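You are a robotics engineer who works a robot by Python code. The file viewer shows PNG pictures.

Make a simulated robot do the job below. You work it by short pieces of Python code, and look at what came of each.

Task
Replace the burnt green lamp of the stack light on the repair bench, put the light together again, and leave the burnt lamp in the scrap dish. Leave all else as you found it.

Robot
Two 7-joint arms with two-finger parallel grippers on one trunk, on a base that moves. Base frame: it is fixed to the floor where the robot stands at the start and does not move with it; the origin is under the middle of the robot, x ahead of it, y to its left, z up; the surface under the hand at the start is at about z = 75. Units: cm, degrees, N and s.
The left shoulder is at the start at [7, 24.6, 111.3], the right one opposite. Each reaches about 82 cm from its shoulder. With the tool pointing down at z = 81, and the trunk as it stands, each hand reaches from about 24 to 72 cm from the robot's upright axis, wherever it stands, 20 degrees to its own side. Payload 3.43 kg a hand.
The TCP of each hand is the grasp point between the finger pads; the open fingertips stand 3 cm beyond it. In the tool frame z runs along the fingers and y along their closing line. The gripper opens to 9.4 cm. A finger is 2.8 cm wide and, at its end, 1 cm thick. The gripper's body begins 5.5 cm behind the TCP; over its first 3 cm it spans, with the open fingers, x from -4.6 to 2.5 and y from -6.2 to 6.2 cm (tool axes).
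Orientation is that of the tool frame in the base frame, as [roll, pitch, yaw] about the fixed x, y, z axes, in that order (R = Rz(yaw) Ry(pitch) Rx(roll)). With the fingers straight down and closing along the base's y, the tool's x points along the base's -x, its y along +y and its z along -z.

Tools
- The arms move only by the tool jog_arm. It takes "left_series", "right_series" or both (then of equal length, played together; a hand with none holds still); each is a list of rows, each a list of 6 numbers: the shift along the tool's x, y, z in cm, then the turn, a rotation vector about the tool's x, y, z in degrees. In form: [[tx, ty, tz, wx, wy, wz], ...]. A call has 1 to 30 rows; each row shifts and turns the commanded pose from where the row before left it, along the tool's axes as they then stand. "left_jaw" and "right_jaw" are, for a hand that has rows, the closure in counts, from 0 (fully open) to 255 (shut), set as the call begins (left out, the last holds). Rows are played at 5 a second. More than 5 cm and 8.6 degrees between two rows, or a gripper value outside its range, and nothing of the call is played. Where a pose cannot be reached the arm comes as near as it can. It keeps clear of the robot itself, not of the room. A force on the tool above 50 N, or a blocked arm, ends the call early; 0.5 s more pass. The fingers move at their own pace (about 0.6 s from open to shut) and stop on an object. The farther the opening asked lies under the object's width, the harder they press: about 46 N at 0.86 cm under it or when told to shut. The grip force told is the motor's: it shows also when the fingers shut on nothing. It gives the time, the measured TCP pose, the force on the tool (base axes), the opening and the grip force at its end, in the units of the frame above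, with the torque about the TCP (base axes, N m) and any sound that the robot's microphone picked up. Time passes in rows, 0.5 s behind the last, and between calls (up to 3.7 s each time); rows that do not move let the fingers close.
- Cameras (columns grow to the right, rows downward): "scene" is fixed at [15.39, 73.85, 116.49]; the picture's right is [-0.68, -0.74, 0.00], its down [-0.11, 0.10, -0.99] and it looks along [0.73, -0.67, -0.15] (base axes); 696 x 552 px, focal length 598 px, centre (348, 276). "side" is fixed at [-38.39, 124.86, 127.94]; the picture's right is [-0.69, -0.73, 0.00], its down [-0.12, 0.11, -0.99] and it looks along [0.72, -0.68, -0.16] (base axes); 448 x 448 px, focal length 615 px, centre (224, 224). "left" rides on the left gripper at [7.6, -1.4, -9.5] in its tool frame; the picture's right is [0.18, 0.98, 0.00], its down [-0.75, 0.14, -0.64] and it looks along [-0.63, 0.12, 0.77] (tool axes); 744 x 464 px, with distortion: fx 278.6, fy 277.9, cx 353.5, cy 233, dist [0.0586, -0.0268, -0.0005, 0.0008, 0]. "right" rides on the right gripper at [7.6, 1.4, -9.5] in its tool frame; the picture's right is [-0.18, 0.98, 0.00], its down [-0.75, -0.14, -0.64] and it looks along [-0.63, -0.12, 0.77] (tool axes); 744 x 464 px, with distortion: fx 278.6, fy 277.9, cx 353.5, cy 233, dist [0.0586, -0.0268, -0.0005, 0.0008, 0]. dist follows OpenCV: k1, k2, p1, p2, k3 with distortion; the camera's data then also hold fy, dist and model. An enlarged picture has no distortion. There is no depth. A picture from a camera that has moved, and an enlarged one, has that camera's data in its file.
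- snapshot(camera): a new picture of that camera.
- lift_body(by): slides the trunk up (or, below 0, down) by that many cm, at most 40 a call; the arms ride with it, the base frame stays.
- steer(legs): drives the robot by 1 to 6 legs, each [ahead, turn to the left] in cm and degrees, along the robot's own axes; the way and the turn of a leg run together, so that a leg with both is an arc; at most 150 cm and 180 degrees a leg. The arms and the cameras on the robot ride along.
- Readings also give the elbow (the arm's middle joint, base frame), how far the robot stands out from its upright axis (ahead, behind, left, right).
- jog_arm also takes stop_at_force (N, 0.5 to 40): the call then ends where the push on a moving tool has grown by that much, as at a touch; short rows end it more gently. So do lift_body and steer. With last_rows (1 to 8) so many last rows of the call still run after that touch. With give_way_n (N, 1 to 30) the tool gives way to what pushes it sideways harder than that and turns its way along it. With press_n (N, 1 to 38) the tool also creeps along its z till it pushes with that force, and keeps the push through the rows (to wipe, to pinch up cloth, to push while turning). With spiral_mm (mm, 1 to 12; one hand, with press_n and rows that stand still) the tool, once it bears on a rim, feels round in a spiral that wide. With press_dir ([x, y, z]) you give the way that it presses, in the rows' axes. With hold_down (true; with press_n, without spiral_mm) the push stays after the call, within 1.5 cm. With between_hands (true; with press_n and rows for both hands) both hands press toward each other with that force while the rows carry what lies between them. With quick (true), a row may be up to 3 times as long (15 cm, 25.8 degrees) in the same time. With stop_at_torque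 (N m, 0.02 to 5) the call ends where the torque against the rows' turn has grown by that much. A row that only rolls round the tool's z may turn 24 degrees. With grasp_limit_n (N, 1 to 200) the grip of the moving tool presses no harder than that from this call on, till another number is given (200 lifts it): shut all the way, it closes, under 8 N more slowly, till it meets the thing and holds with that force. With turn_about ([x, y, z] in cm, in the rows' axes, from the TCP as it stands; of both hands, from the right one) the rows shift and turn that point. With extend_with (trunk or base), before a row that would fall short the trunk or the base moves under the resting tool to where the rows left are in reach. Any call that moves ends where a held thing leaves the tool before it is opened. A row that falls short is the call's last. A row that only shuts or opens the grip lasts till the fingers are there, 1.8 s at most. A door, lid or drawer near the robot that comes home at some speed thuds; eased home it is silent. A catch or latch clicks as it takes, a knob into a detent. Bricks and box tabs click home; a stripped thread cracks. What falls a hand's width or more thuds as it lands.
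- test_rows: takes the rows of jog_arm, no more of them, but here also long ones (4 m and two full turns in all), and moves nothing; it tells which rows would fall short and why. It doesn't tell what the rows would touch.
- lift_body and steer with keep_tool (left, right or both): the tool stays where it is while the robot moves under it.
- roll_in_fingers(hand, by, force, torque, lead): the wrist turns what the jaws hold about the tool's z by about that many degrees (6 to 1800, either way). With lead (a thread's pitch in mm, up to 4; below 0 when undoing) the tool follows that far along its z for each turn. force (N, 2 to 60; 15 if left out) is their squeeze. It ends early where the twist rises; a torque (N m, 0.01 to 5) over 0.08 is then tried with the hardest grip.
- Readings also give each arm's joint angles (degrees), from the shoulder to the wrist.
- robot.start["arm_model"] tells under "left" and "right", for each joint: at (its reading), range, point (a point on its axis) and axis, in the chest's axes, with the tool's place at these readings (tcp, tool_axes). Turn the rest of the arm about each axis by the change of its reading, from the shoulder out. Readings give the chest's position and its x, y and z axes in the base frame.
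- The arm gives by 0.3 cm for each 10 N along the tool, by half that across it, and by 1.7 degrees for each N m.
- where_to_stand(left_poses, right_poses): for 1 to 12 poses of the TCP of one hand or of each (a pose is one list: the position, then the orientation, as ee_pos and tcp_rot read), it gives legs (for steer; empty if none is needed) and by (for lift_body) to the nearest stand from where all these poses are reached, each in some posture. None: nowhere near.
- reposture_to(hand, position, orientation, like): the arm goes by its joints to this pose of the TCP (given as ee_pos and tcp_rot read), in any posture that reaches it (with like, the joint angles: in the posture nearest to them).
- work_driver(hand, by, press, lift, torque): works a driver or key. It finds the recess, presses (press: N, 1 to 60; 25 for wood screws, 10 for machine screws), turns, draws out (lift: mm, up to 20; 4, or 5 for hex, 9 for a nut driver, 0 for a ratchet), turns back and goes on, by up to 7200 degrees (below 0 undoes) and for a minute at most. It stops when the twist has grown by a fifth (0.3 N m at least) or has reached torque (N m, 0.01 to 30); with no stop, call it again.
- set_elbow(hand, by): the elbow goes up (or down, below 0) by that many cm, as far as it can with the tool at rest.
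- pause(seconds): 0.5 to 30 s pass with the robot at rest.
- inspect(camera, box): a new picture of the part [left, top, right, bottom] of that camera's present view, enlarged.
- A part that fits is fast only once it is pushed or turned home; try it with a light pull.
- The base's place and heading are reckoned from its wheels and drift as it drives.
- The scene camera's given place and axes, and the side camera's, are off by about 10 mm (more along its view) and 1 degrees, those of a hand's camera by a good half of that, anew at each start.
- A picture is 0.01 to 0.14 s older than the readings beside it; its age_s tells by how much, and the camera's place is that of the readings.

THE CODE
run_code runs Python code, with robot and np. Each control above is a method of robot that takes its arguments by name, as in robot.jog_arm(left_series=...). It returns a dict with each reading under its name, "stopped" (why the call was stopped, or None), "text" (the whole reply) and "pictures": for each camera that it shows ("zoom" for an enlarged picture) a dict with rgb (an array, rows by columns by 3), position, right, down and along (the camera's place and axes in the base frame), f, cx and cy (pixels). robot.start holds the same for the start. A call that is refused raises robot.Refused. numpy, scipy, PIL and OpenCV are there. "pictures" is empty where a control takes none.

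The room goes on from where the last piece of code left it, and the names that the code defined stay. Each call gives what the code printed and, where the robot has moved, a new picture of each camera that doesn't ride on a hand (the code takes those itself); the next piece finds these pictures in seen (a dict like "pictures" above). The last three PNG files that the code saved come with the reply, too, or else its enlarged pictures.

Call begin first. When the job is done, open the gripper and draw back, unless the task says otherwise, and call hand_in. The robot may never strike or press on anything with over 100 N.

Request:
begin()

```text
The code runs in /workdir/runs/start0.
t: 0.0
left_ee_pos: [50.42, 30.65, 128.5]
left_tcp_rot: [180.0, 0.1, 180.0]
left_contact_force: [-1.1, 0.7, 1.4]
left_torque: [0.01, 0.03, 0.0]
left_finger_gap: 9.39
left_grip_force: 0.0
left_joint angles: [162.6, 2.6, -7.1, 61.1, 44.4, -126.5, 37.1]
left_elbow: [18.52, 26.31, 138.03]
right_ee_pos: [59.87, -7.13, 120.23]
right_tcp_rot: [-180.0, -0.1, -180.0]
right_contact_force: [-0.6, 0.4, 0.1]
right_torque: [-0.06, -0.03, 0.03]
right_finger_gap: 9.43
right_grip_force: 0.1
right_joint angles: [129.8, -11.2, 25.3, 23.6, 36.9, -134.4, 71.0]
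right_elbow: [30.56, -17.59, 127.51]
trunk travel left (down, up): [-69.3, 14.7]
robot x, y, heading: [0.39, -0.09, 0.0]
stands out: [65.5, 27.2, 36.8, 31.0]
chest position: [0.02, 0.13, 111.37]
chest axes: [[1.0, 0.0, -0.0002], [0.0, 1.0, -0.0001], [0.0002, 0.0001, 1.0]]
at 0 s; pictures: scene, side
```

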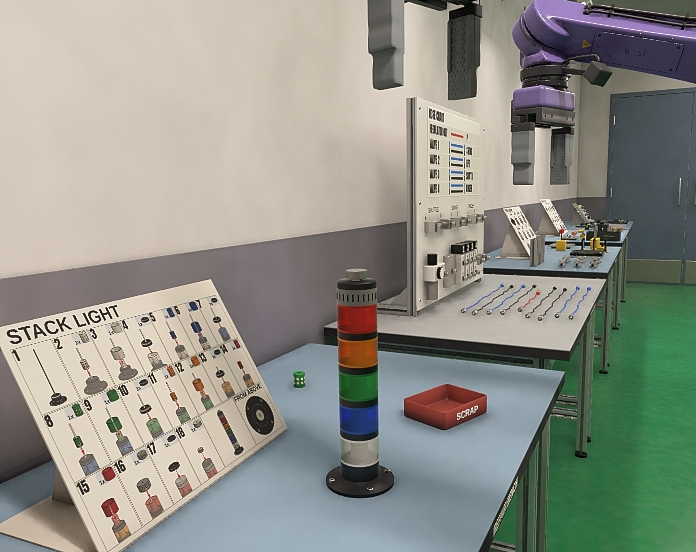

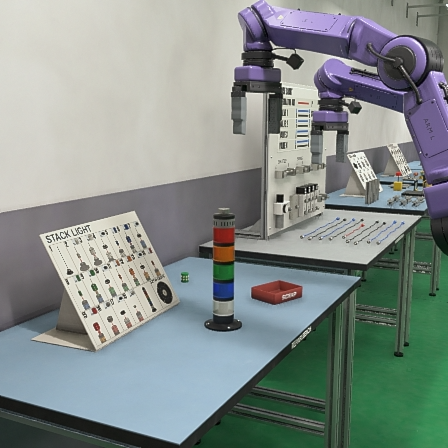

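```python
from PIL import Image
import cv2
print(robot.start.keys())
def save(p,name):
    Image.fromarray(np.asarray(p['rgb']).astype(np.uint8)).save(name)
r=robot.inspect(camera='scene',box=[0,275,150,430]); save(r['pictures']['zoom'],'a.png')
print(r['text'])
r=robot.inspect(camera='scene',box=[130,275,290,430]); save(r['pictures']['zoom'],'b.png')
r=robot.inspect(camera='scene',box=[50,400,250,552]); save(r['pictures']['zoom'],'c.png')
print(robot.start['arm_model'])
```

```text
dict_keys(['stopped', 'text', 't', 'left_ee_pos', 'left_tcp_rot', 'left_contact_force', 'left_torque', 'left_finger_gap', 'left_grip_force', 'left_joint angles', 'left_elbow', 'right_ee_pos', 'right_tcp_rot', 'right_contact_force', 'right_torque', 'right_finger_gap', 'right_grip_force', 'right_joint angles', 'right_elbow', 'trunk travel left (down, up)', 'robot x, y, heading', 'stands out', 'chest position', 'chest axes', 'pictures', 'arm_model'])
3.56 times; it has an f, cx and cy of its own
{'left': {'at': [162.58, 2.61, -7.1, 61.11, 44.39, -126.46, 37.13], 'range': [[-66.0, 170.0], [-23.0, 147.0], [-147.0, 147.0], [2.0, 144.0], [-164.0, 164.0], [-164.0, 164.0], [-172.0, 172.0]], 'point': [[6.98, 17.7, 0.01], [6.98, 24.62, 0.01], [9.58, 25.01, 8.29], [18.44, 26.3, 26.71], [28.26, 27.63, 31.72], [50.37, 30.59, 36.17], [50.37, 30.59, 30.67]], 'axis': [[0.0, -1.0, -0.0001], [-0.9542, 0.0, 0.2991], [-0.2988, -0.0454, -0.9532], [-0.1315, 0.9913, -0.006], [-0.972, -0.1301, -0.1959], [-0.5229, -0.6905, 0.4998], [-0.0005, -0.0002, 1.0]], 'slides': [False, False, False, False, False, False, False], 'tcp': [50.38, 30.6, 17.17], 'tool_axes': [[-1.0, 0.0, -0.0005], [0.0, 1.0, 0.0002], [0.0005, 0.0002, -1.0]]}, 'right': {'at': [129.77, -11.23, 25.28, 23.64, 36.95, -134.35, 71.02], 'range': [[-66.0, 170.0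], [-23.0, 147.0], [-147.0, 147.0], [2.0, 144.0], [-164.0, 164.0], [-164.0, 164.0], [-172.0, 172.0]], 'point': [[6.98, -17.72, 0.01], [6.98, -24.64, 0.01], [13.53, -22.95, 5.46], [30.34, -17.76, 15.96], [39.43, -14.96, 21.68], [59.83, -7.08, 27.93], [59.84, -7.08, 22.43]], 'axis': [[0.0, -1.0, -0.0001], [0.6398, 0.0001, -0.7686], [0.7539, 0.1946, 0.6276], [-0.4085, 0.8869, 0.2156], [0.897, 0.3463, 0.2749], [0.8193, -0.2815, -0.4995], [0.0009, 0.0001, -1.0]], 'slides': [False, False, False, False, False, False, False], 'tcp': [59.85, -7.08, 8.93], 'tool_axes': [[-1.0, -0.0002, -0.0009], [-0.0002, 1.0, 0.0001], [0.0009, 0.0001, -1.0]]}}
at 0 s; pictures: a.png, b.png, c.png
```

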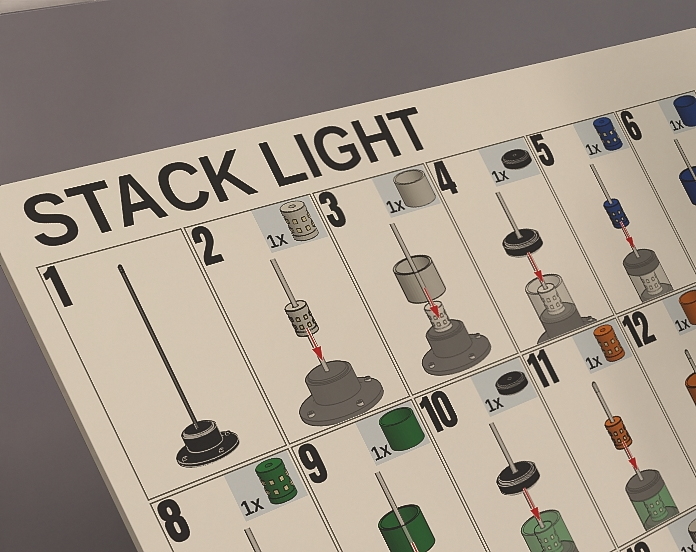

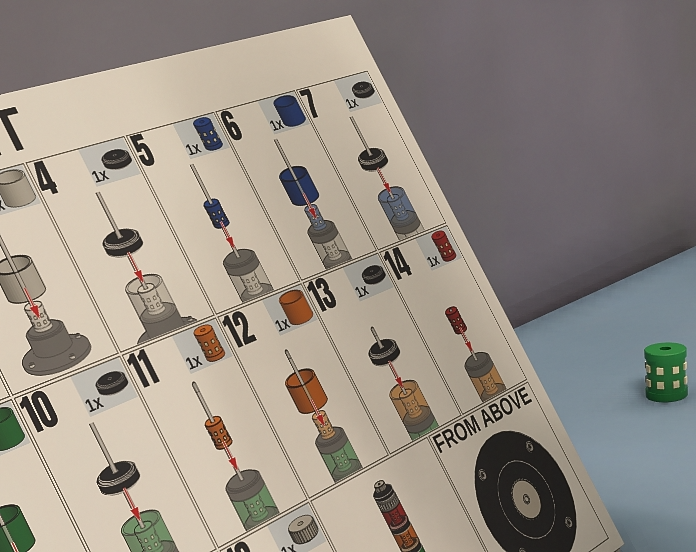

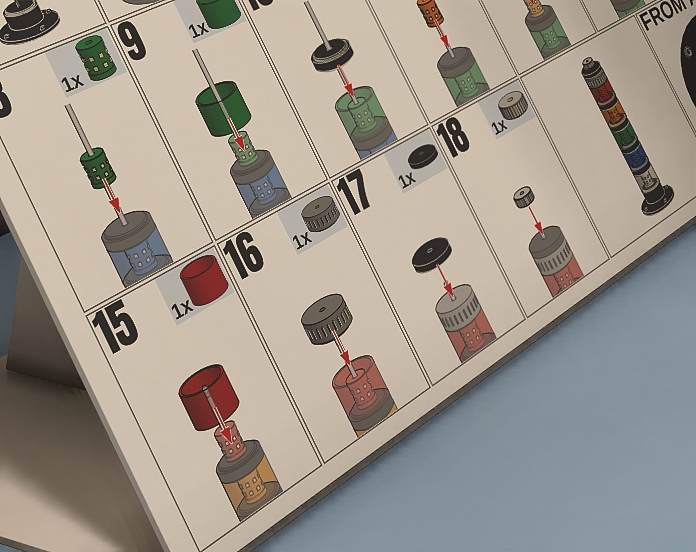

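```python
r=robot.inspect(camera='scene',box=[290,255,430,385]); save(r['pictures']['zoom'],'a.png')
r=robot.inspect(camera='scene',box=[280,360,500,510]); save(r['pictures']['zoom'],'b.png')
l=robot.snapshot(camera='left')['pictures']['left']; rr=robot.snapshot(camera='right')['pictures']['right']
Image.fromarray(np.vstack([l['rgb'],rr['rgb']])).save('c.png')
print({k:v for k,v in l.items() if k!='rgb'})
print({k:v for k,v in robot.start['pictures']['scene'].items() if k!='rgb'})
```

```text
{'position': array([ 42.91,  29.19, 137.87]), 'right': array([-0.1846,  0.9828,  0.001 ]), 'down': array([0.7538, 0.1409, 0.6417]), 'along': array([ 0.6306,  0.1192, -0.7669]), 'f': 278.6, 'cx': 353.5, 'cy': 233.0, 'fy': 277.9, 'dist': array([ 0.0586, -0.0268, -0.0005,  0.0008,  0.    ]), 'model': 'radial', 'age_s': 0.047}
{'position': array([ 15.39,  73.85, 116.49]), 'right': array([-0.6769, -0.7361,  0.    ]), 'down': array([-0.1092,  0.1004, -0.9889]), 'along': array([ 0.7279, -0.6694, -0.1484]), 'f': 597.6, 'cx': 348.0, 'cy': 276.0, 'age_s': 0.052}
at 0 s; pictures: a.png, b.png, c.png
```

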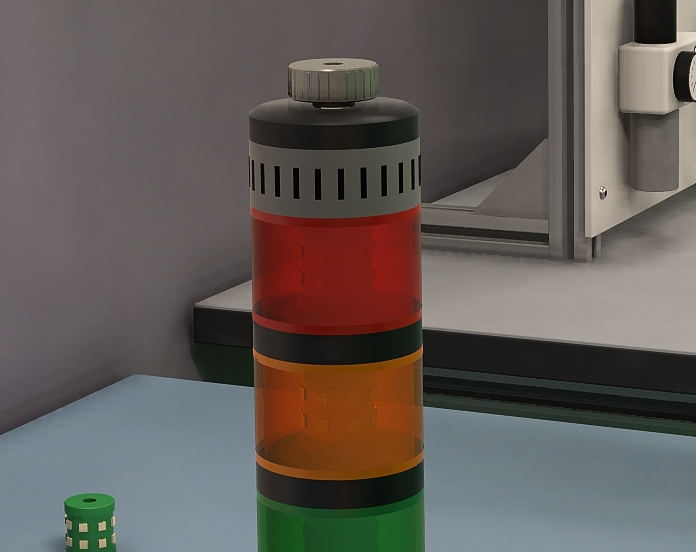

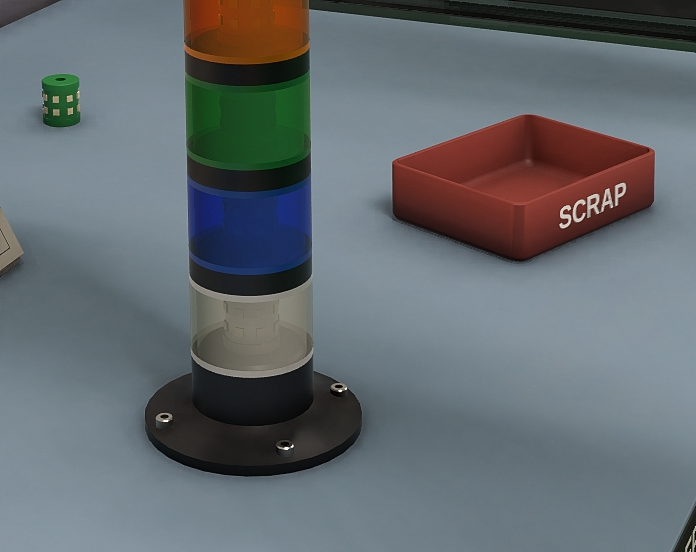

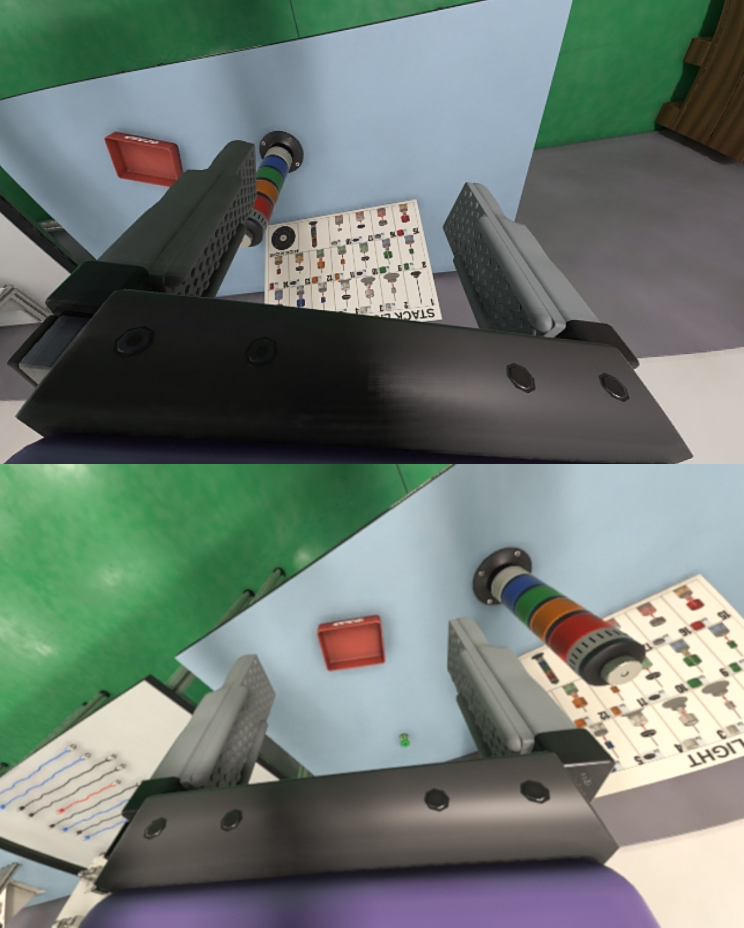

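```python
import time
from scipy.spatial.transform import Rotation as Ro
def ray(p,u,v):
    if 'dist' in p and p['dist'] is not None:
        K=np.array([[p['f'],0,p['cx']],[0,p.get('fy',p['f']),p['cy']],[0,0,1.]])
        x,y=cv2.undistortPoints(np.array([[[u,v]]],float),K,np.array(p['dist'],float))[0,0]
    else:
        x=(u-p['cx'])/p['f'];y=(v-p['cy'])/p.get('fy',p['f'])
    d=np.array(p['along'])+x*np.array(p['right'])+y*np.array(p['down'])
    return np.array(p['position'],float),d/np.linalg.norm(d)
def proj(p,P):
    P=np.atleast_2d(np.array(P,float))-np.array(p['position'])
    c=np.stack([P@p['right'],P@p['down'],P@p['along']],1)
    K=np.array([[p['f'],0,p['cx']],[0,p.get('fy',p['f']),p['cy']],[0,0,1.]])
    d=np.array(p['dist'],float) if p.get('dist') is not None else np.zeros(5)
    return cv2.projectPoints(c,np.zeros(3),np.zeros(3),K,d)[0][:,0]
def tri(*rays):
    A=np.zeros((3,3));b=np.zeros(3)
    for o,d in rays:
        M=np.eye(3)-np.outer(d,d);A+=M;b+=M@o
    P=np.linalg.solve(A,b)
    return P.round(2),[round(float(np.linalg.norm(np.cross(P-o,d))),2) for o,d in rays]
def onz(p,u,v,z):
    o,d=ray(p,u,v);return (o+d*(z-o[2])/d[2]).round(2)
sc=robot.start['pictures']['scene'];sd=robot.start['pictures']['side']
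print('nut',tri(ray(sc,357,268.5),ray(sd,223,209),ray(rr,625,673-464)))
print('base',tri(ray(sc,360,480),ray(sd,223,324),ray(rr,502,576-464),ray(l,281,152)))
print('lamp top',tri(ray(sc,299,373),ray(sd,185,273),ray(rr,405,742-464)))
print('dish',tri(ray(sc,446,400),ray(sd,277,288),ray(rr,351,646-464),ray(l,144,161)))
for nm,uv in dict(t1=(565,372),t2=(309,344),t3=(478,551),b1=(287,429),b2=(117,551),b3=(0,535)).items(): print(nm,onz(sc,*uv,75))
for uv in [(0,101),(570,0),(533,151),(300,43),(417,200),(265,225)]: print(uv,onz(l,*uv,75))
for uv in [(177,657-464),(455,0),(310,775-464),(470,755-464),(319,625-464),(381,615-464),(385,664-464),(326,669-464)]: print(uv,onz(rr,*uv,75))
```

```text
nut (array([ 74.11,  18.51, 106.07]), [0.69, 0.98, 0.3])
base (array([73.53, 18.24, 75.68]), [0.77, 1.39, 0.18, 0.74])
lamp top (array([114.06,  -2.14,  78.18]), [1.39, 1.7, 0.4])
dish (array([ 80.84, -11.15,  78.42]), [0.91, 1.54, 0.31, 1.17])
t1 [ 78.12 -50.46  75.  ]
t2 [136.18 -23.14  75.  ]
t3 [51.86 19.99 75.  ]
b1 [94.84 15.11 75.  ]
b2 [79.97 50.57 75.  ]
b3 [92.67 59.67 75.  ]
(0, 101) [ 72.95 -39.91  75.  ]
(570, 0) [37.09 65.5  75.  ]
(533, 151) [62.56 75.26 75.  ]
(300, 43) [51.4  20.78 75.  ]
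(417, 200) [80.19 53.48 75.  ]
(265, 225) [96.32 13.54 75.  ]
(177, 193) [ 78.54 -50.93  75.  ]
(455, 0) [55.83  9.   75.  ]
(310, 311) [128.22 -34.51  75.  ]
(470, 291) [126.96  16.87  75.  ]
(319, 161) [ 76.65 -17.51  75.  ]
(381, 151) [76.87 -4.45 75.  ]
(385, 200) [88.9  -4.95 75.  ]
(326, 205) [ 87.73 -18.82  75.  ]
at 0 s; pictures: none, as the robot has not moved
```

```python
S={}
def upd(r):
    for k,v in r.items():
        if k not in('pictures','text'): S[k]=v
    return r
upd(robot.start)
def pose(h): return np.array(S[h+'_ee_pos'],float),Ro.from_euler('xyz',S[h+'_tcp_rot'],degrees=True).as_matrix()
def st(h,r=None):
    print(h,'pos',S[h+'_ee_pos'],'rot',S[h+'_tcp_rot'],'F',S[h+'_contact_force'],'T',S[h+'_torque'],'gap',S[h+'_finger_gap'],'gf',S[h+'_grip_force'],'stopped',S['stopped'])
def Rt(yaw,phi):
    # tool z along heading yaw, phi below horizontal; camera (tool x) on top / ahead
    a=np.radians(yaw);p=np.radians(phi)
    hd=np.array([np.cos(a),np.sin(a),0]);z=hd*np.cos(p)+np.array([0,0,-1])*np.sin(p)
    x=hd*np.sin(p)+np.array([0,0,1])*np.cos(p)
    return np.stack([x,np.cross(z,x),z],1)
def eul(R): return [float(x) for x in Ro.from_matrix(R).as_euler('xyz',degrees=True)]
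def mkrows(p0,R0,wps,step=2.0,rstep=5.0):
    rows=[]
    for p1,R1 in wps:
        p1=np.array(p1,float)
        if R1 is None: R1=R0
        rv=Ro.from_matrix(R0.T@R1).as_rotvec()
        n=max(1,int(np.ceil(np.linalg.norm(p1-p0)/step-1e-6)),int(np.ceil(np.degrees(np.linalg.norm(rv))/rstep-1e-6)))
        R=R0
        for i in range(n):
            rows.append([float(x) for x in list(R.T@((p1-p0)/n))+list(np.degrees(rv/n))])
            R=R@Ro.from_rotvec(rv/n).as_matrix()
        p0,R0=p1,R1
    return rows
r=upd(robot.steer(legs=[[23,0],[0,19.5]]))
print(r['text'])
def snaps():
    l=robot.snapshot(camera='left')['pictures']['left']; rr=robot.snapshot(camera='right')['pictures']['right']
    Image.fromarray(np.vstack([l['rgb'],rr['rgb']])).save('c.png'); return l,rr
l,rr=snaps()
```

```text
t: 3.3
left_ee_pos: [60.97, 45.01, 128.46]
left_tcp_rot: [-180.0, 0.1, -161.3]
left_contact_force: [0.4, 0.5, -0.4]
left_torque: [0.0, -0.01, 0.04]
left_finger_gap: 9.39
left_grip_force: 0.0
left_joint angles: [162.5, 2.6, -7.1, 61.0, 44.5, -126.6, 37.3]
left_elbow: [32.02, 30.79, 138.1]
right_ee_pos: [81.98, 12.4, 120.13]
right_tcp_rot: [180.0, 0.0, -161.4]
right_contact_force: [0.1, 0.8, 0.2]
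right_torque: [0.01, 0.01, 0.01]
right_finger_gap: 9.43
right_grip_force: 0.2
right_joint angles: [130.1, -11.1, 25.2, 24.2, 36.8, -133.9, 70.7]
right_elbow: [57.12, -7.42, 127.23]
trunk travel left (down, up): [-69.3, 14.7]
robot x, y, heading: [23.05, -0.08, 19.0]
stands out: [65.5, 27.2, 36.8, 31.0]
chest position: [22.87, 0.07, 111.32]
chest axes: [[0.9477, 0.3191, -0.0003], [-0.3191, 0.9477, -0.0006], [0.0001, 0.0007, 1.0]]
at 3 s; pictures: scene, side, c.png
```

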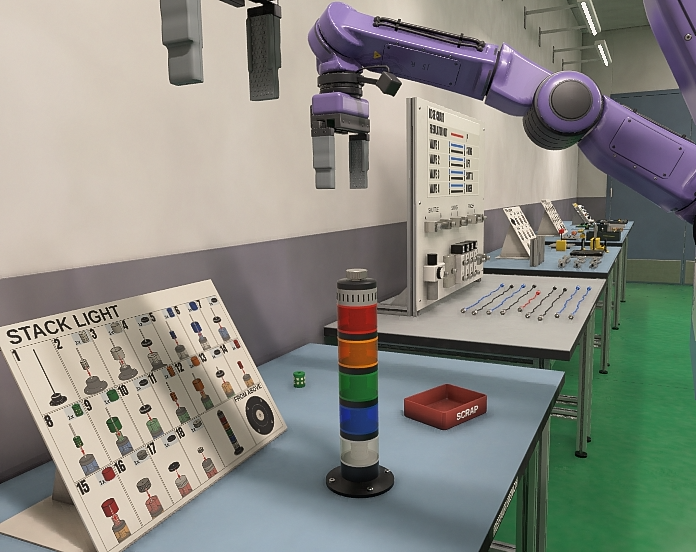

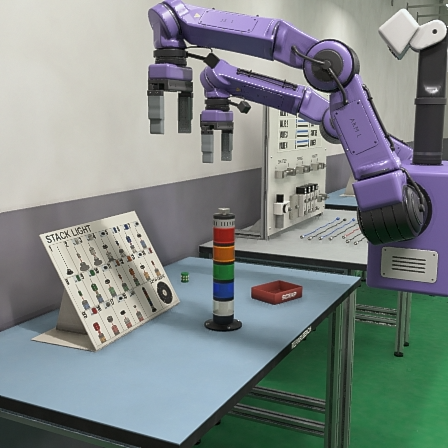

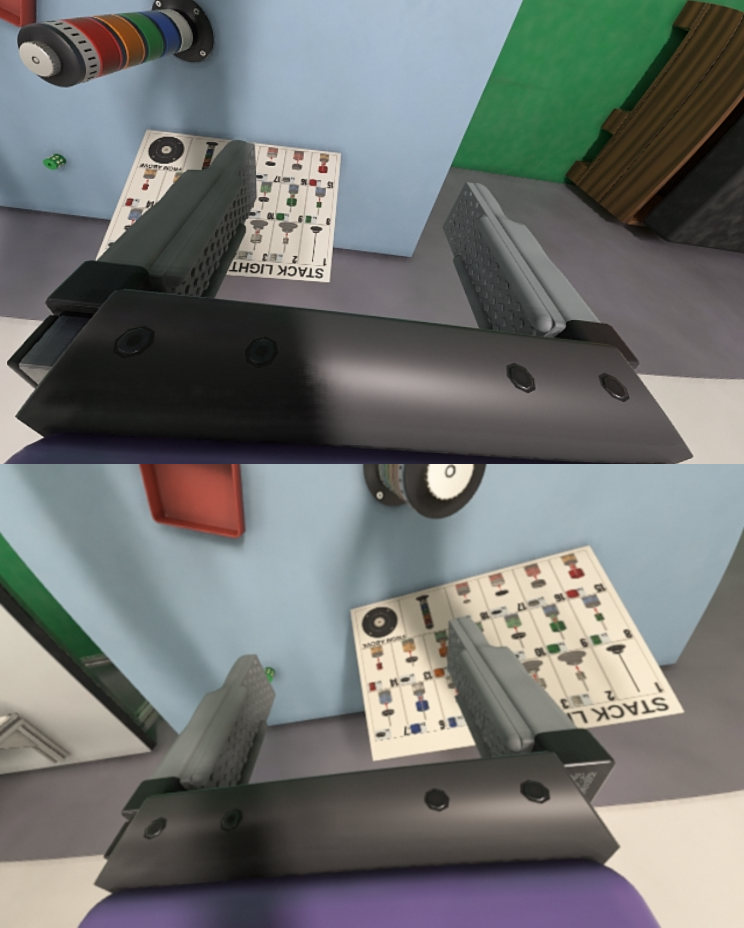

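```python
from scipy.optimize import least_squares
AM=robot.start['arm_model']
def chest():
    return np.array(S['chest position'],float),np.array(S['chest axes'],float).T
def fk(h,q,ch=None,allp=False):
    m=AM[h];R=np.eye(3);t=np.zeros(3);pts=[]
    for i in range(7):
        a=np.array(m['axis'][i]);a=a/np.linalg.norm(a);p=np.array(m['point'][i])
        pts.append(R@p+t)
        Ri=Ro.from_rotvec(a*np.radians(q[i]-m['at'][i])).as_matrix()
        t=t+R@(p-Ri@p);R=R@Ri
    cp,cR=ch if ch is not None else chest()
    P=cp+cR@(R@np.array(m['tcp'])+t);RR=cR@R@np.array(m['tool_axes']).T
    if allp: return P,RR,[cp+cR@x for x in pts]
    return P,RR
for h in('left','right'):
    P,R=fk(h,S[h+'_joint angles']);print(P,eul(R),S[h+'_ee_pos'])
def ik(h,P,R,q0,ch=None,w=0.002):
    rg=np.array(AM[h]['range']);q0=np.clip(np.array(q0,float),rg[:,0]+1,rg[:,1]-1)
    def f(q):
        p,r=fk(h,q,ch)
        return np.r_[p-P,Ro.from_matrix(r@R.T).as_rotvec()*20,w*(q-q0)]
    s=least_squares(f,q0,bounds=(rg[:,0],rg[:,1]),max_nfev=60)
    return s.x,np.linalg.norm(s.fun[:6])
def iks(h,P,R,n=20,ch=None):
    rg=np.array(AM[h]['range']);out=[];rs=np.random.RandomState(0)
    for i in range(n):
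        q,e=ik(h,np.array(P,float),R,rs.uniform(rg[:,0],rg[:,1]),ch)
        if e<0.1: out.append((np.min(np.minimum(q-rg[:,0],rg[:,1]-q)),q,fk(h,q,ch,True)[2][3]))
    out.sort(key=lambda x:-x[0]);return out
np.set_printoptions(precision=2,suppress=True,linewidth=160)
t0=time.time()
for yaw in (0,-30,-60):
  for z in (90,108):
    print('yaw',yaw,'z',z)
    for m,q,e in iks('left',[73.6,18.3,z],Rt(yaw,30),12)[:4]: print('  ',round(m),q.round(0),e.round(0))
print(time.time()-t0)
print(tri(ray(l,37,60),ray(rr,450,7)), tri(ray(l,49,162),ray(rr,270,674-464)))
```

```text
[ 60.87097612  45.14988854 128.45875821] [-179.96657663789864, -0.04235090258437437, -161.31507355713012] [60.97, 45.01, 128.46]
[ 81.82930739  12.42500151 120.26340183] [-179.99868170594132, 0.06202199213784865, -161.3552673906789] [81.98, 12.4, 120.13]
yaw 0 z 90
   28 [ 66.  35.  93. 116. -11.  78.  54.] [ 39.  47. 101.]
   21 [ 103.   26.   57.  116. -143.  -68.  -53.] [ 44.  44. 116.]
   20 [  88.   33.   71.  116. -144.  -73.  -66.] [ 42.  46. 110.]
   19 [131.  -4.  30. 116.   5.  54. 137.] [ 45.  30. 128.]
yaw 0 z 108
   25 [ 89.  35. 101. 119.  13.  89.  43.] [ 41.  47. 112.]
   25 [122.  33.  70. 119.  32.  68.  69.] [ 39.  46. 124.]
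   25 [  99.   36.   92.  119. -113.  -83.  -81.] [ 41.  47. 115.]
   25 [ 111.   35.   81.  119. -112.  -76.  -78.] [ 40.  47. 120.]
yaw -30 z 90
   31 [ 77.  45.  84. 113.  26.  32.  40.] [ 36.  50. 106.]
   31 [110.  34.  48. 113.  -7.  23. 102.] [ 40.  47. 118.]
   31 [ 72.  46.  89. 113.  28.  34.  35.] [ 36.  50. 105.]
   31 [  57.   44.  106.  113. -129.  -41. -140.] [ 34.  49. 100.]
yaw -30 z 108
   28 [122.  44.  66. 116.  66.  30.  35.] [ 35.  49. 122.]
   28 [ 91.  46. 100. 116.  54.  51.  18.] [ 37.  51. 112.]
   28 [  83.   45.  108.  116.  -99.  -57. -136.] [ 37.  50. 109.]
   28 [ 101.   47.   89.  116.  -99.  -45. -133.] [ 36.  51. 115.]
yaw -60 z 90
   47 [ 99.  38.  59.  97.  -7. -24. 103.] [ 39.  48. 114.]
   47 [108.  33.  47.  97.  22. -24.  80.] [ 41.  47. 117.]
   47 [107.  34.  48.  97.  20. -24.  82.] [ 41.  47. 117.]
   47 [ 79.  43.  85.  97. 117.  33. -63.] [ 37.  50. 106.]
yaw -60 z 108
   44 [125.  39.  57. 100.  -4. -36. 127.] [ 36.  48. 124.]
   44 [101.  45.  86. 100. 119.  46. -51.] [ 37.  50. 116.]
   30 [ 76.  41. 117. 100.  90.  63. -45.] [ 38.  49. 107.]
   0 [ 140.   27.   37.  100. -164.   38. -101.] [ 36.  43. 130.]
6.0446717739105225
(array([ 73.65,  17.2 , 106.31]), [0.39, 0.39]) (array([109.51,  -1.3 ,  82.22]), [0.29, 0.29])
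at 3 s; pictures: none, as the robot has not moved
```

```python
def go(h,*wps,jaw=None,step=2.0,rstep=5.0,quiet=False,**kw):
    wps=[w if isinstance(w,tuple) else (w,None) for w in wps]
    p0,R0=pose(h)
    rows=mkrows(p0,R0,wps,step,rstep)
    r=None
    for i in range(0,len(rows),30):
        a={h+'_series':rows[i:i+30]}
        if jaw is not None: a[h+'_jaw']=jaw
        r=upd(robot.jog_arm(**a,**kw))
        if r['stopped']: print('STOP',r['stopped']);break
    if not quiet: st(h)
    return r
def test(h,*wps):
    wps=[w if isinstance(w,tuple) else (w,None) for w in wps]
    p0,R0=pose(h);rows=mkrows(p0,R0,wps,8,15)
    print(robot.test_rows(**{h+'_series':rows[:30]})['text'])
r=go('right',[75,-18,120],step=3)
print(r['text'])
for P,R in [([85,-10,108],Rt(19,30)),([105,-5,90],Rt(15,30)),([70,0,80],Rt(30,30)),([66,5,105],Rt(60,20))]:
    print(P)
    for m,q,e in iks('right',P,R,14)[:4]: print('  ',round(m),q.round(0),e.round(0))
for P,R in [([73.6,18,108],Rt(0,90)),([73.6,18,108],Rt(-90,90)),([73.6,18,108],Rt(180,90)),([60,45,78],Rt(19,30))]:
    print(P)
    for m,q,e in iks('left',P,R,14)[:4]: print('  ',round(m),q.round(0),e.round(0))
```

```text
right pos [74.91, -18.02, 120.43] rot [179.8, 0.2, -161.4] F [0.0, -1.0, 0.4] T [-0.03, -0.02, 0.02] gap 9.43 gf 0.0 stopped None
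t: 6.0
left_ee_pos: [60.98, 44.96, 128.48]
left_tcp_rot: [-180.0, 0.1, -161.3]
left_contact_force: [-1.3, -0.2, 0.6]
left_torque: [0.02, -0.01, -0.02]
left_finger_gap: 9.39
left_grip_force: 0.1
left_joint angles: [162.5, 2.6, -7.0, 60.8, 44.6, -126.8, 37.4]
left_elbow: [31.93, 30.59, 137.62]
right_ee_pos: [74.91, -18.02, 120.43]
right_tcp_rot: [179.8, 0.2, -161.4]
right_contact_force: [0.0, -1.0, 0.4]
right_torque: [-0.03, -0.02, 0.02]
right_finger_gap: 9.43
right_grip_force: 0.0
right_joint angles: [170.0, 47.6, 31.6, 94.1, -2.4, -125.2, 68.3]
right_elbow: [49.85, -38.8, 131.21]
right joints allow a turn about the tool's z of: [100.0, -280.0]
trunk travel left (down, up): [-69.3, 14.7]
robot x, y, heading: [23.05, -0.08, 19.0]
stands out: [56.4, 27.2, 36.8, 52.8]
chest position: [22.93, -0.08, 111.22]
chest axes: [[0.9477, 0.319, -0.0003], [-0.319, 0.9477, -0.0002], [0.0002, 0.0003, 1.0]]
[85, -10, 108]
   17 [123.  78.  66. 127.  32.  66.  45.] [ 54. -45. 115.]
   17 [106.  79.  84. 127.  31.  69.  41.] [ 54. -45. 113.]
   16 [ 100.   79.   91.  128. -111.  -70. -101.] [ 54. -45. 113.]
   16 [ 120.   78.   70.  128. -111.  -67.  -99.] [ 54. -45. 115.]
[105, -5, 90]
   53 [75. 44. 94. 71. 21. 41. 51.] [ 64. -31. 106.]
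   48 [72. 43. 99. 71. 20. 42. 48.] [ 64. -31. 105.]
   46 [113.  23.  22.  71.  19.  21. 122.] [ 65. -23. 119.]
   26 [  79.   44.   87.   71. -138.  -40. -104.] [ 64. -31. 107.]
[70, 0, 80]
   12 [ 44.  61.  91. 132. -37.  72.  70.] [ 56. -40.  99.]
   12 [ 89.  51.  45. 132. -36.  79.  92.] [ 63. -35. 109.]
   12 [ 79.  56.  55. 132. -36.  77.  86.] [ 61. -37. 106.]
   12 [ 59.  61.  76. 132. -37.  74.  76.] [ 58. -39. 102.]
[66, 5, 105]
[73.6, 18, 108]
   35 [ 107.   12.   93.   69.  -32. -127.  -94.] [ 47.  37. 120.]
   34 [ 116.   11.   80.   69.  -26. -116. -103.] [ 46.  36. 123.]
   33 [104.  11.  97.  69.  52. 131.  -6.] [ 47.  37. 119.]
   32 [ 103.   11.   99.   69.  -33. -132.  -90.] [ 47.  37. 118.]
[73.6, 18, 108]
   35 [108.  12.  90.  69.  62. 124. -93.] [ 47.  37. 120.]
   35 [108.  12.  90.  69.  62. 124. -93.] [ 47.  37. 120.]
   30 [128.   7.  61.  69. 101. 103. -90.] [ 44.  34. 128.]
   23 [132.   4.  54.  69. -10. -99. 149.] [ 43.  33. 129.]
[73.6, 18, 108]
   35 [ 110.   12.   88.   69.  -30. -123.   83.] [ 47.  37. 121.]
   33 [ 122.   10.   71.   69.  -21. -109.   71.] [ 45.  35. 126.]
   11 [146. -12.  27.  69.  21. -89.  38.] [ 41.  24. 133.]
   0 [ 88.   6. 121.  69.   2. 164. 146.] [ 49.  35. 112.]
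[60, 45, 78]
   22 [ 84.  74.  50. 122. -34.  57.  98.] [ 23.  54. 108.]
   22 [ 69.  76.  67. 122. -33.  56.  93.] [ 21.  54. 107.]
   22 [ 81.  74.  54. 122. -33.  57.  97.] [ 22.  54. 108.]
   2 [ 111.  -13.  -17.  122. -162.  -82.   46.] [ 50.  29. 119.]
at 6 s; pictures: scene, side
```

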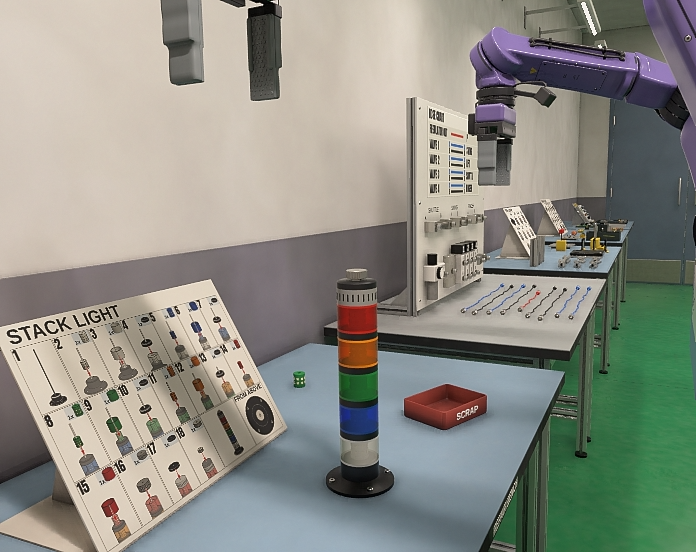

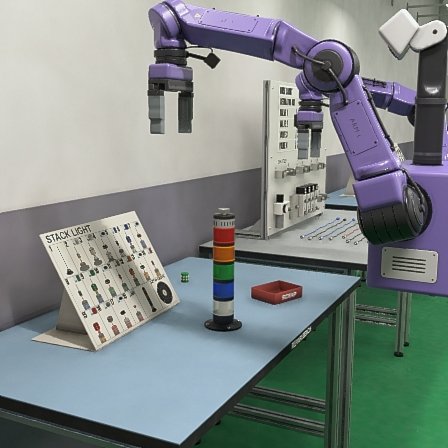

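```python
def plan(h,P,R,like):
    q,e=ik(h,np.array(P,float),R,like);q0=np.array(S[h+'_joint angles'])
    print('q',q.round(0),'err',round(e,3))
    for s in np.linspace(0,1,7):
        p,r,pts=fk(h,q0+(q-q0)*s,None,True);print('  tcp',p.round(0),'wrist',pts[5].round(0),'elbow',pts[3].round(0))
    return q
def rep(h,P,R,q):
    r=upd(robot.reposture_to(hand=h,position=[float(x) for x in P],orientation=eul(R),like=[float(x) for x in q]));st(h);print(S[h+'_joint angles']);return r
P,R=[93,-12,112],Rt(15,35)
q=plan('right',P,R,[110,55,70,105,25,55,50])
rep('right',P,R,q)
l,rr=snaps()
```

```text
q [120.  68.  74. 106.  46.  68.  31.] err 0.001
  tcp [ 75. -18. 120.] wrist [ 75. -18. 139.] elbow [ 50. -39. 131.]
  tcp [ 74.  -5. 121.] wrist [ 76. -16. 136.] elbow [ 52. -39. 129.]
  tcp [ 76.   2. 126.] wrist [ 77. -15. 133.] elbow [ 54. -39. 127.]
  tcp [ 82.   4. 130.] wrist [ 78. -15. 130.] elbow [ 56. -40. 124.]
  tcp [ 90.   0. 130.] wrist [ 78. -15. 127.] elbow [ 57. -40. 122.]
  tcp [ 94.  -6. 123.] wrist [ 78. -15. 125.] elbow [ 57. -41. 120.]
  tcp [ 93. -12. 112.] wrist [ 78. -16. 123.] elbow [ 57. -42. 117.]
right pos [93.1, -12.22, 111.99] rot [-179.7, -55.2, 14.9] F [-0.1, -1.0, 0.3] T [0.02, -0.02, 0.0] gap 9.43 gf 0.1 stopped None
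[122.8, 67.8, 70.5, 105.9, 47.1, 66.6, 32.0]
at 10 s; pictures: scene, side, c.png
```

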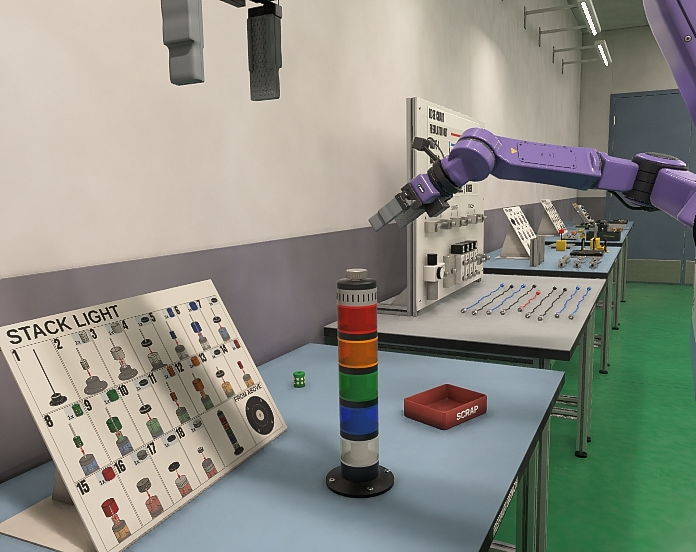

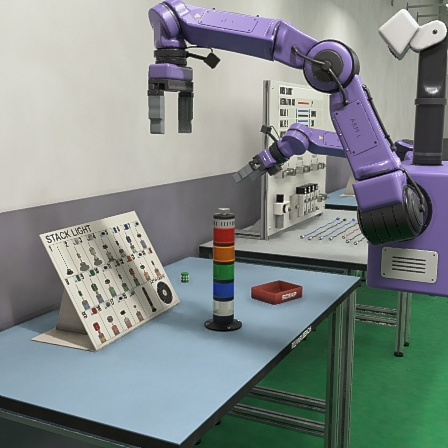

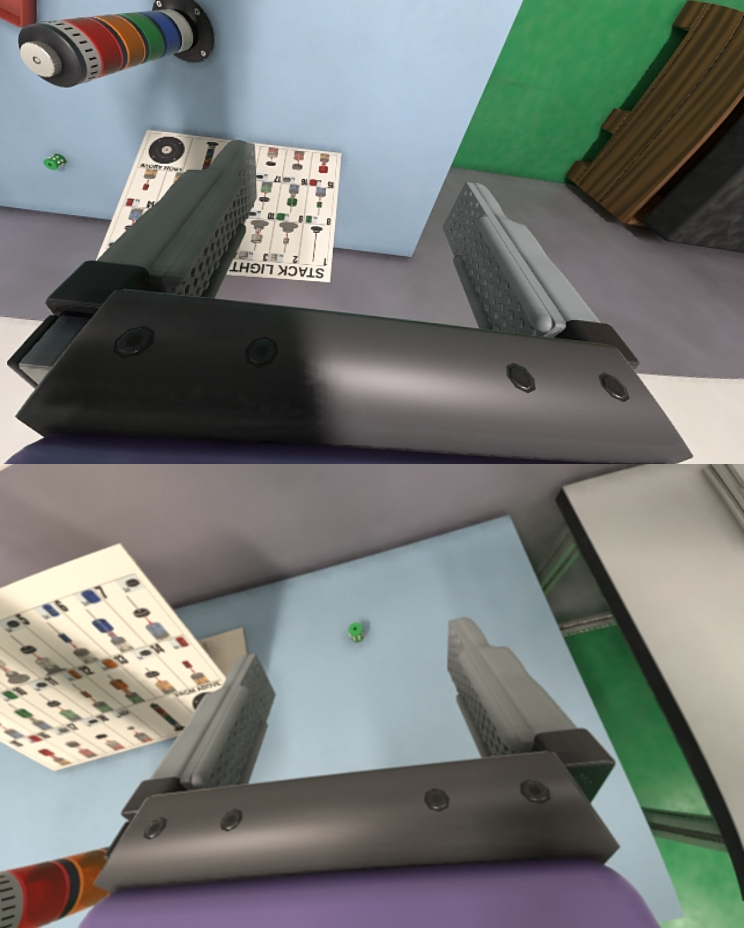

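```python
print(onz(rr,356,628-464,78), onz(l,49,162,78))
ray1=ray(rr,356,628-464)
r=go('right',([104,-5,90],Rt(15,35)));print(r['text'])
test('right',([113,-2.5,78.5],Rt(15,30)))
l,rr=snaps()
```

```text
[113.82  -3.93  78.  ] [113.54  -4.61  78.  ]
right pos [103.96, -4.8, 89.89] rot [180.0, -54.5, 14.6] F [-0.1, 0.0, 0.0] T [0.02, -0.01, 0.0] gap 9.43 gf 0.1 stopped None
t: 13.5
left_ee_pos: [60.92, 44.93, 128.63]
left_tcp_rot: [-180.0, 0.1, -161.3]
left_contact_force: [0.3, -0.3, 0.1]
left_torque: [-0.03, 0.04, 0.01]
left_finger_gap: 9.39
left_grip_force: 0.0
left_joint angles: [162.3, 2.7, -7.0, 60.2, 45.0, -127.5, 37.8]
left_elbow: [32.14, 30.89, 137.82]
right_ee_pos: [103.96, -4.8, 89.89]
right_tcp_rot: [180.0, -54.5, 14.6]
right_contact_force: [-0.1, 0.0, 0.0]
right_torque: [0.02, -0.01, 0.0]
right_finger_gap: 9.43
right_grip_force: 0.1
right_joint angles: [92.3, 41.9, 68.7, 72.1, 35.3, 38.9, 57.8]
right_elbow: [65.04, -30.3, 110.64]
right joints allow a turn about the tool's z of: [160.0, -360.0]
trunk travel left (down, up): [-69.3, 14.7]
robot x, y, heading: [23.05, -0.08, 19.0]
stands out: [78.9, 27.2, 36.8, 49.3]
chest position: [22.87, -0.11, 111.02]
chest axes: [[0.9478, 0.319, 0.0], [-0.319, 0.9478, 0.0], [0.0, 0.0001, 1.0]]
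right hand would fall short: row 2 (row 2: the arm is stretched; short by 3.6 cm and 1.0 degrees; the last pose is in reach with the trunk moved by -10.0 cm; with extend_with the robot looks for a place from which the rows are in reach)
at 14 s; pictures: scene, side, c.png
```

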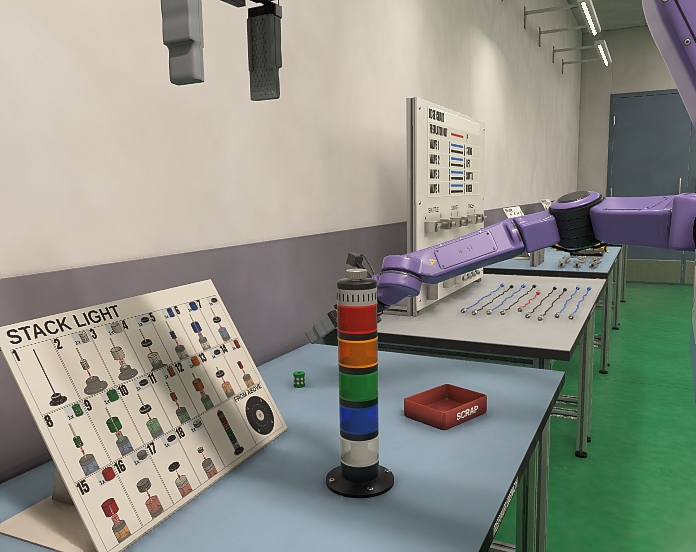

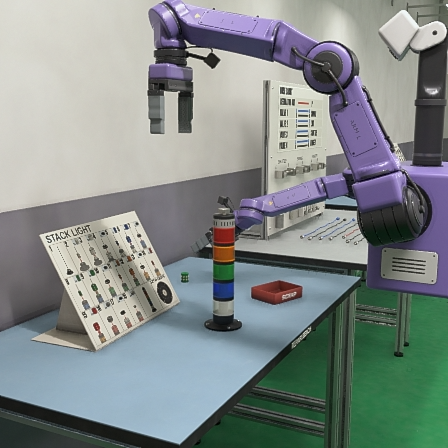

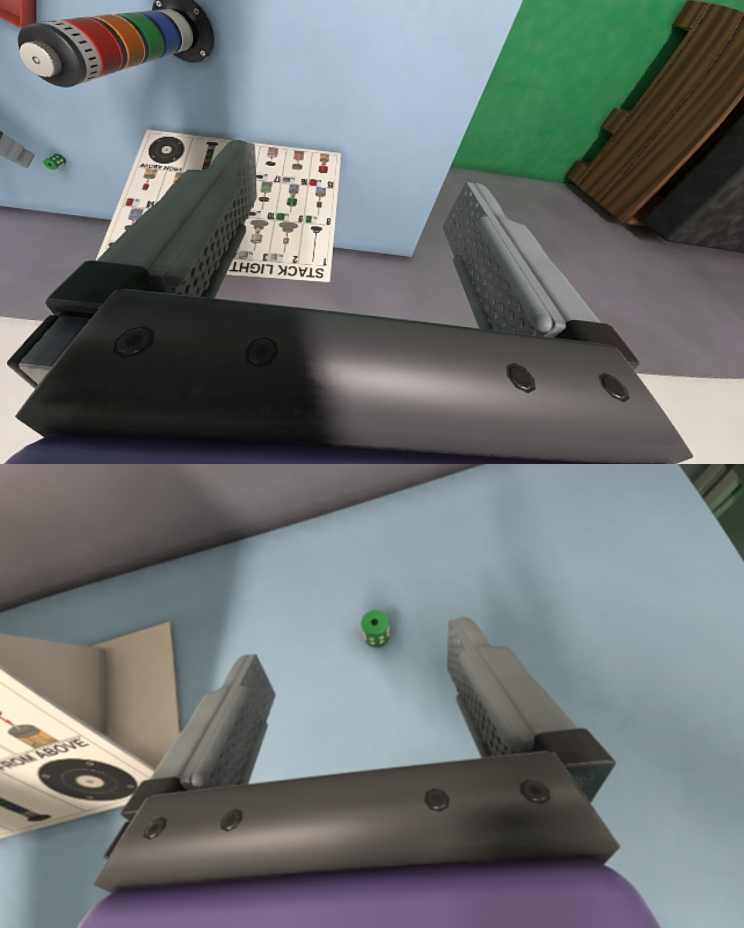

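```python
r=upd(robot.lift_body(by=-13,keep_tool='right'));st('right');print(S['right_joint angles'],S['chest position'])
def zoom(cam,box,name=None):
    p=robot.inspect(camera=cam,box=[int(x) for x in box])['pictures']['zoom']
    if name: save(p,name)
    return p
z1=zoom('right',[315,120,435,200],'a.png')
print({k:v for k,v in z1.items() if k!='rgb'},z1['rgb'].shape)
test('right',([112.5,-4,78.5],Rt(15,30)))
```

```text
right pos [103.94, -4.78, 89.96] rot [179.9, -54.5, 14.8] F [1.0, -0.2, 0.7] T [-0.01, 0.02, -0.01] gap 9.43 gf 0.1 stopped None
[104.9, 44.2, 71.4, 75.3, 48.7, 50.0, 39.4] [22.91, -0.03, 98.27]
{'position': array([101.08,  -7.05, 101.58]), 'right': array([ 0.15, -0.98, -0.15]), 'down': array([-0.96, -0.11, -0.24]), 'along': array([ 0.22,  0.18, -0.96]), 'f': 1622.9, 'cx': 248.1, 'cy': 653.1, 'age_s': 0.051} (462, 744, 3)
every row is in reach
at 16 s; pictures: scene, side, a.png
```

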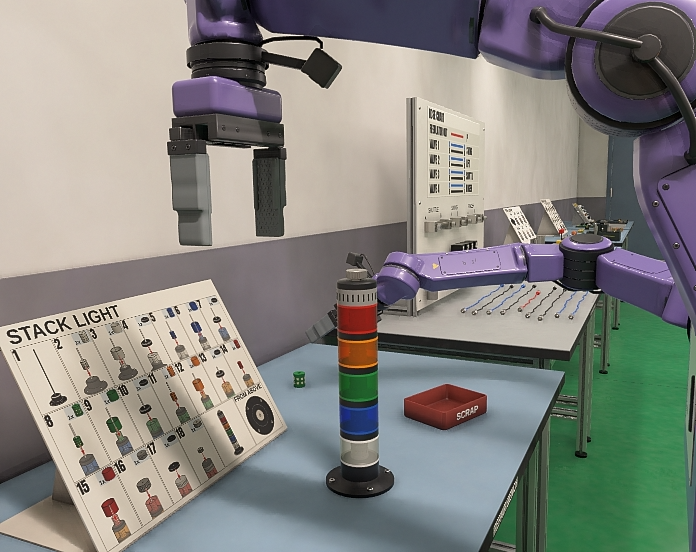

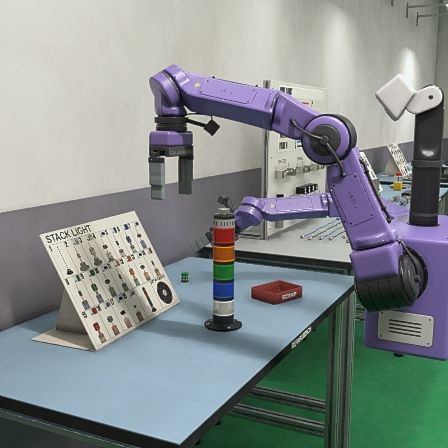

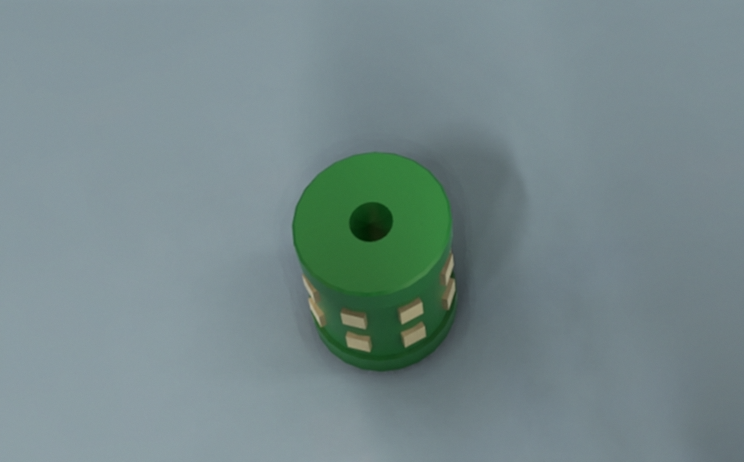

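```python
ray2=ray(z1,371,221)
print(tri(ray1,ray2),onz(z1,371,221,78),onz(z1,293,228,78),onz(z1,451,216,78))
Rl=Rt(15,30)
go('right',([107,-5.7,81],Rl))
go('right',([107,-5.7,76.5],Rl),step=0.25,stop_at_force=3)
z2=zoom('right',[230,60,500,260],'a.png')
z3=zoom('scene',[270,340,380,420],'b.png')
```

```text
(array([115.72,  -3.09,  74.48]), [0.06, 0.06]) [113.88  -3.59  78.  ] [113.67  -2.35  78.  ] [114.05  -4.86  78.  ]
right pos [106.9, -5.5, 81.0] rot [179.5, -60.3, 15.5] F [0.1, -0.6, 0.8] T [-0.01, 0.0, 0.0] gap 9.43 gf 0.1 stopped None
STOP stopped in row 17 (right hand): the force on the tool changed by as much as was asked; the commanded pose now lies on the row's line, as far along as the tool got
right pos [107.23, -5.83, 77.77] rot [-179.8, -60.0, 15.0] F [0.1, -0.2, -0.2] T [0.0, 0.02, 0.0] gap 9.43 gf 0.1 stopped stopped in row 17 (right hand): the force on the tool changed by as much as was asked; the commanded pose now lies on the row's line, as far along as the tool got
at 21 s; pictures: scene, side, a.png, b.png
```

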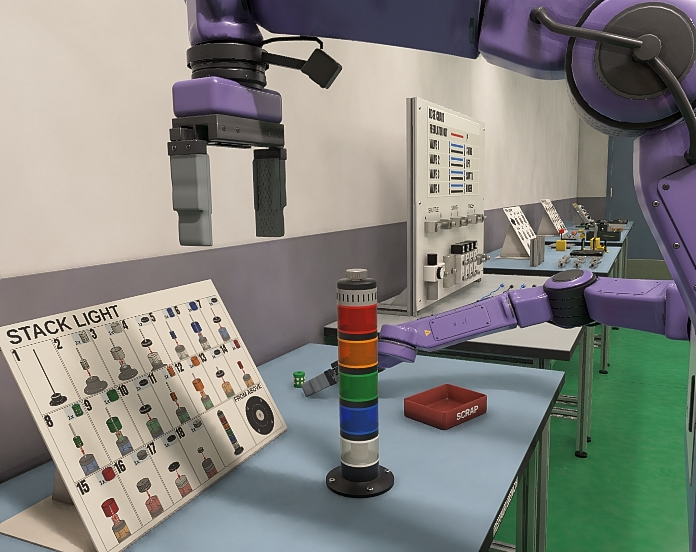

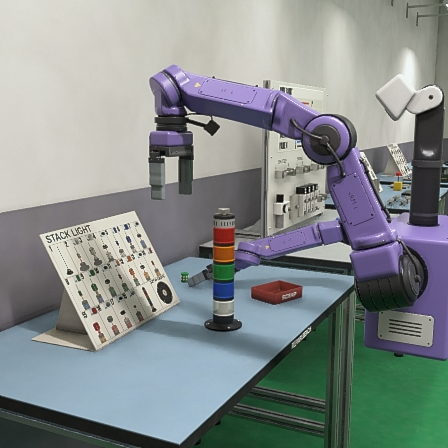

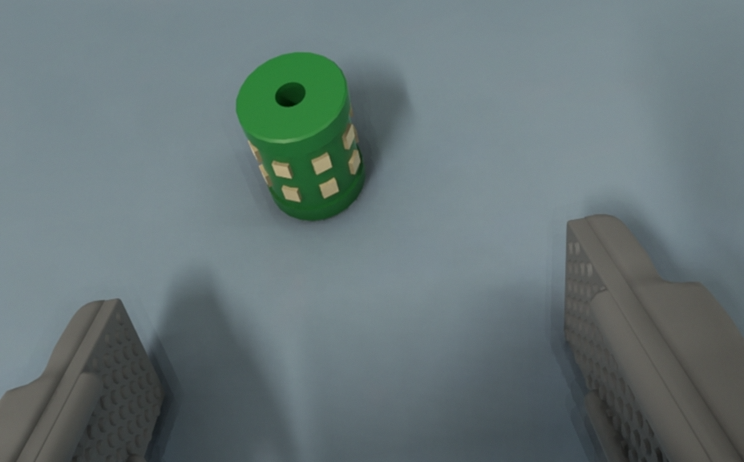

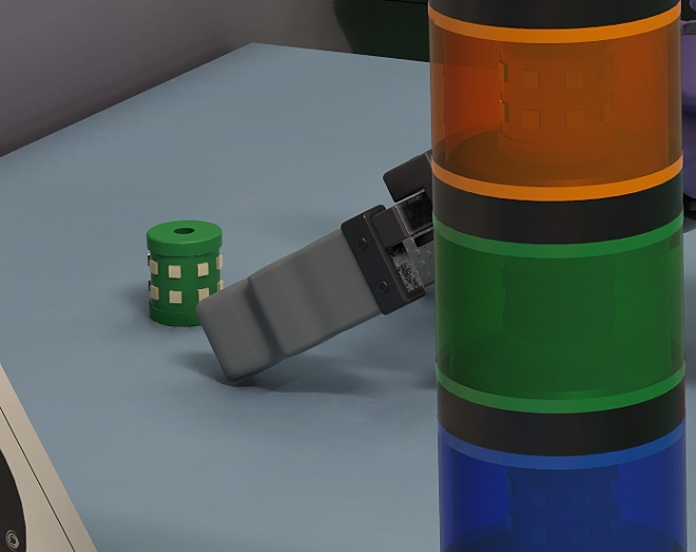

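```python
ray3=ray(z2,290,94)
print(tri(ray2,ray3),onz(z2,290,94,78),onz(z2,290,94,78.2), onz(z2,318,219,75),onz(z1,387,371,75))
L=onz(z2,290,94,78)
hd=np.array([np.cos(np.radians(15)),np.sin(np.radians(15)),0])
# lamp axis 1.5 cm (level) ahead of the TCP
T=L-1.5*hd;T[2]=78.1
go('right',([107.2,-5.8,78.6],Rl),(T+[0,0,.3],Rl),(T,Rl),step=1)
z4=zoom('right',[230,100,500,300],'a.png')
z3=zoom('scene',[270,340,380,420],'b.png')
```

```text
(array([113.76,  -3.55,  78.12]), [0.08, 0.08]) [113.81  -3.44  78.  ] [113.62  -3.53  78.2 ] [112.63  -3.67  75.  ] [112.63  -3.81  75.  ]
right pos [112.26, -3.78, 77.99] rot [-179.8, -60.0, 14.5] F [0.0, -0.3, -0.5] T [-0.03, -0.01, 0.01] gap 9.43 gf 0.1 stopped None
at 23 s; pictures: scene, side, a.png, b.png
```

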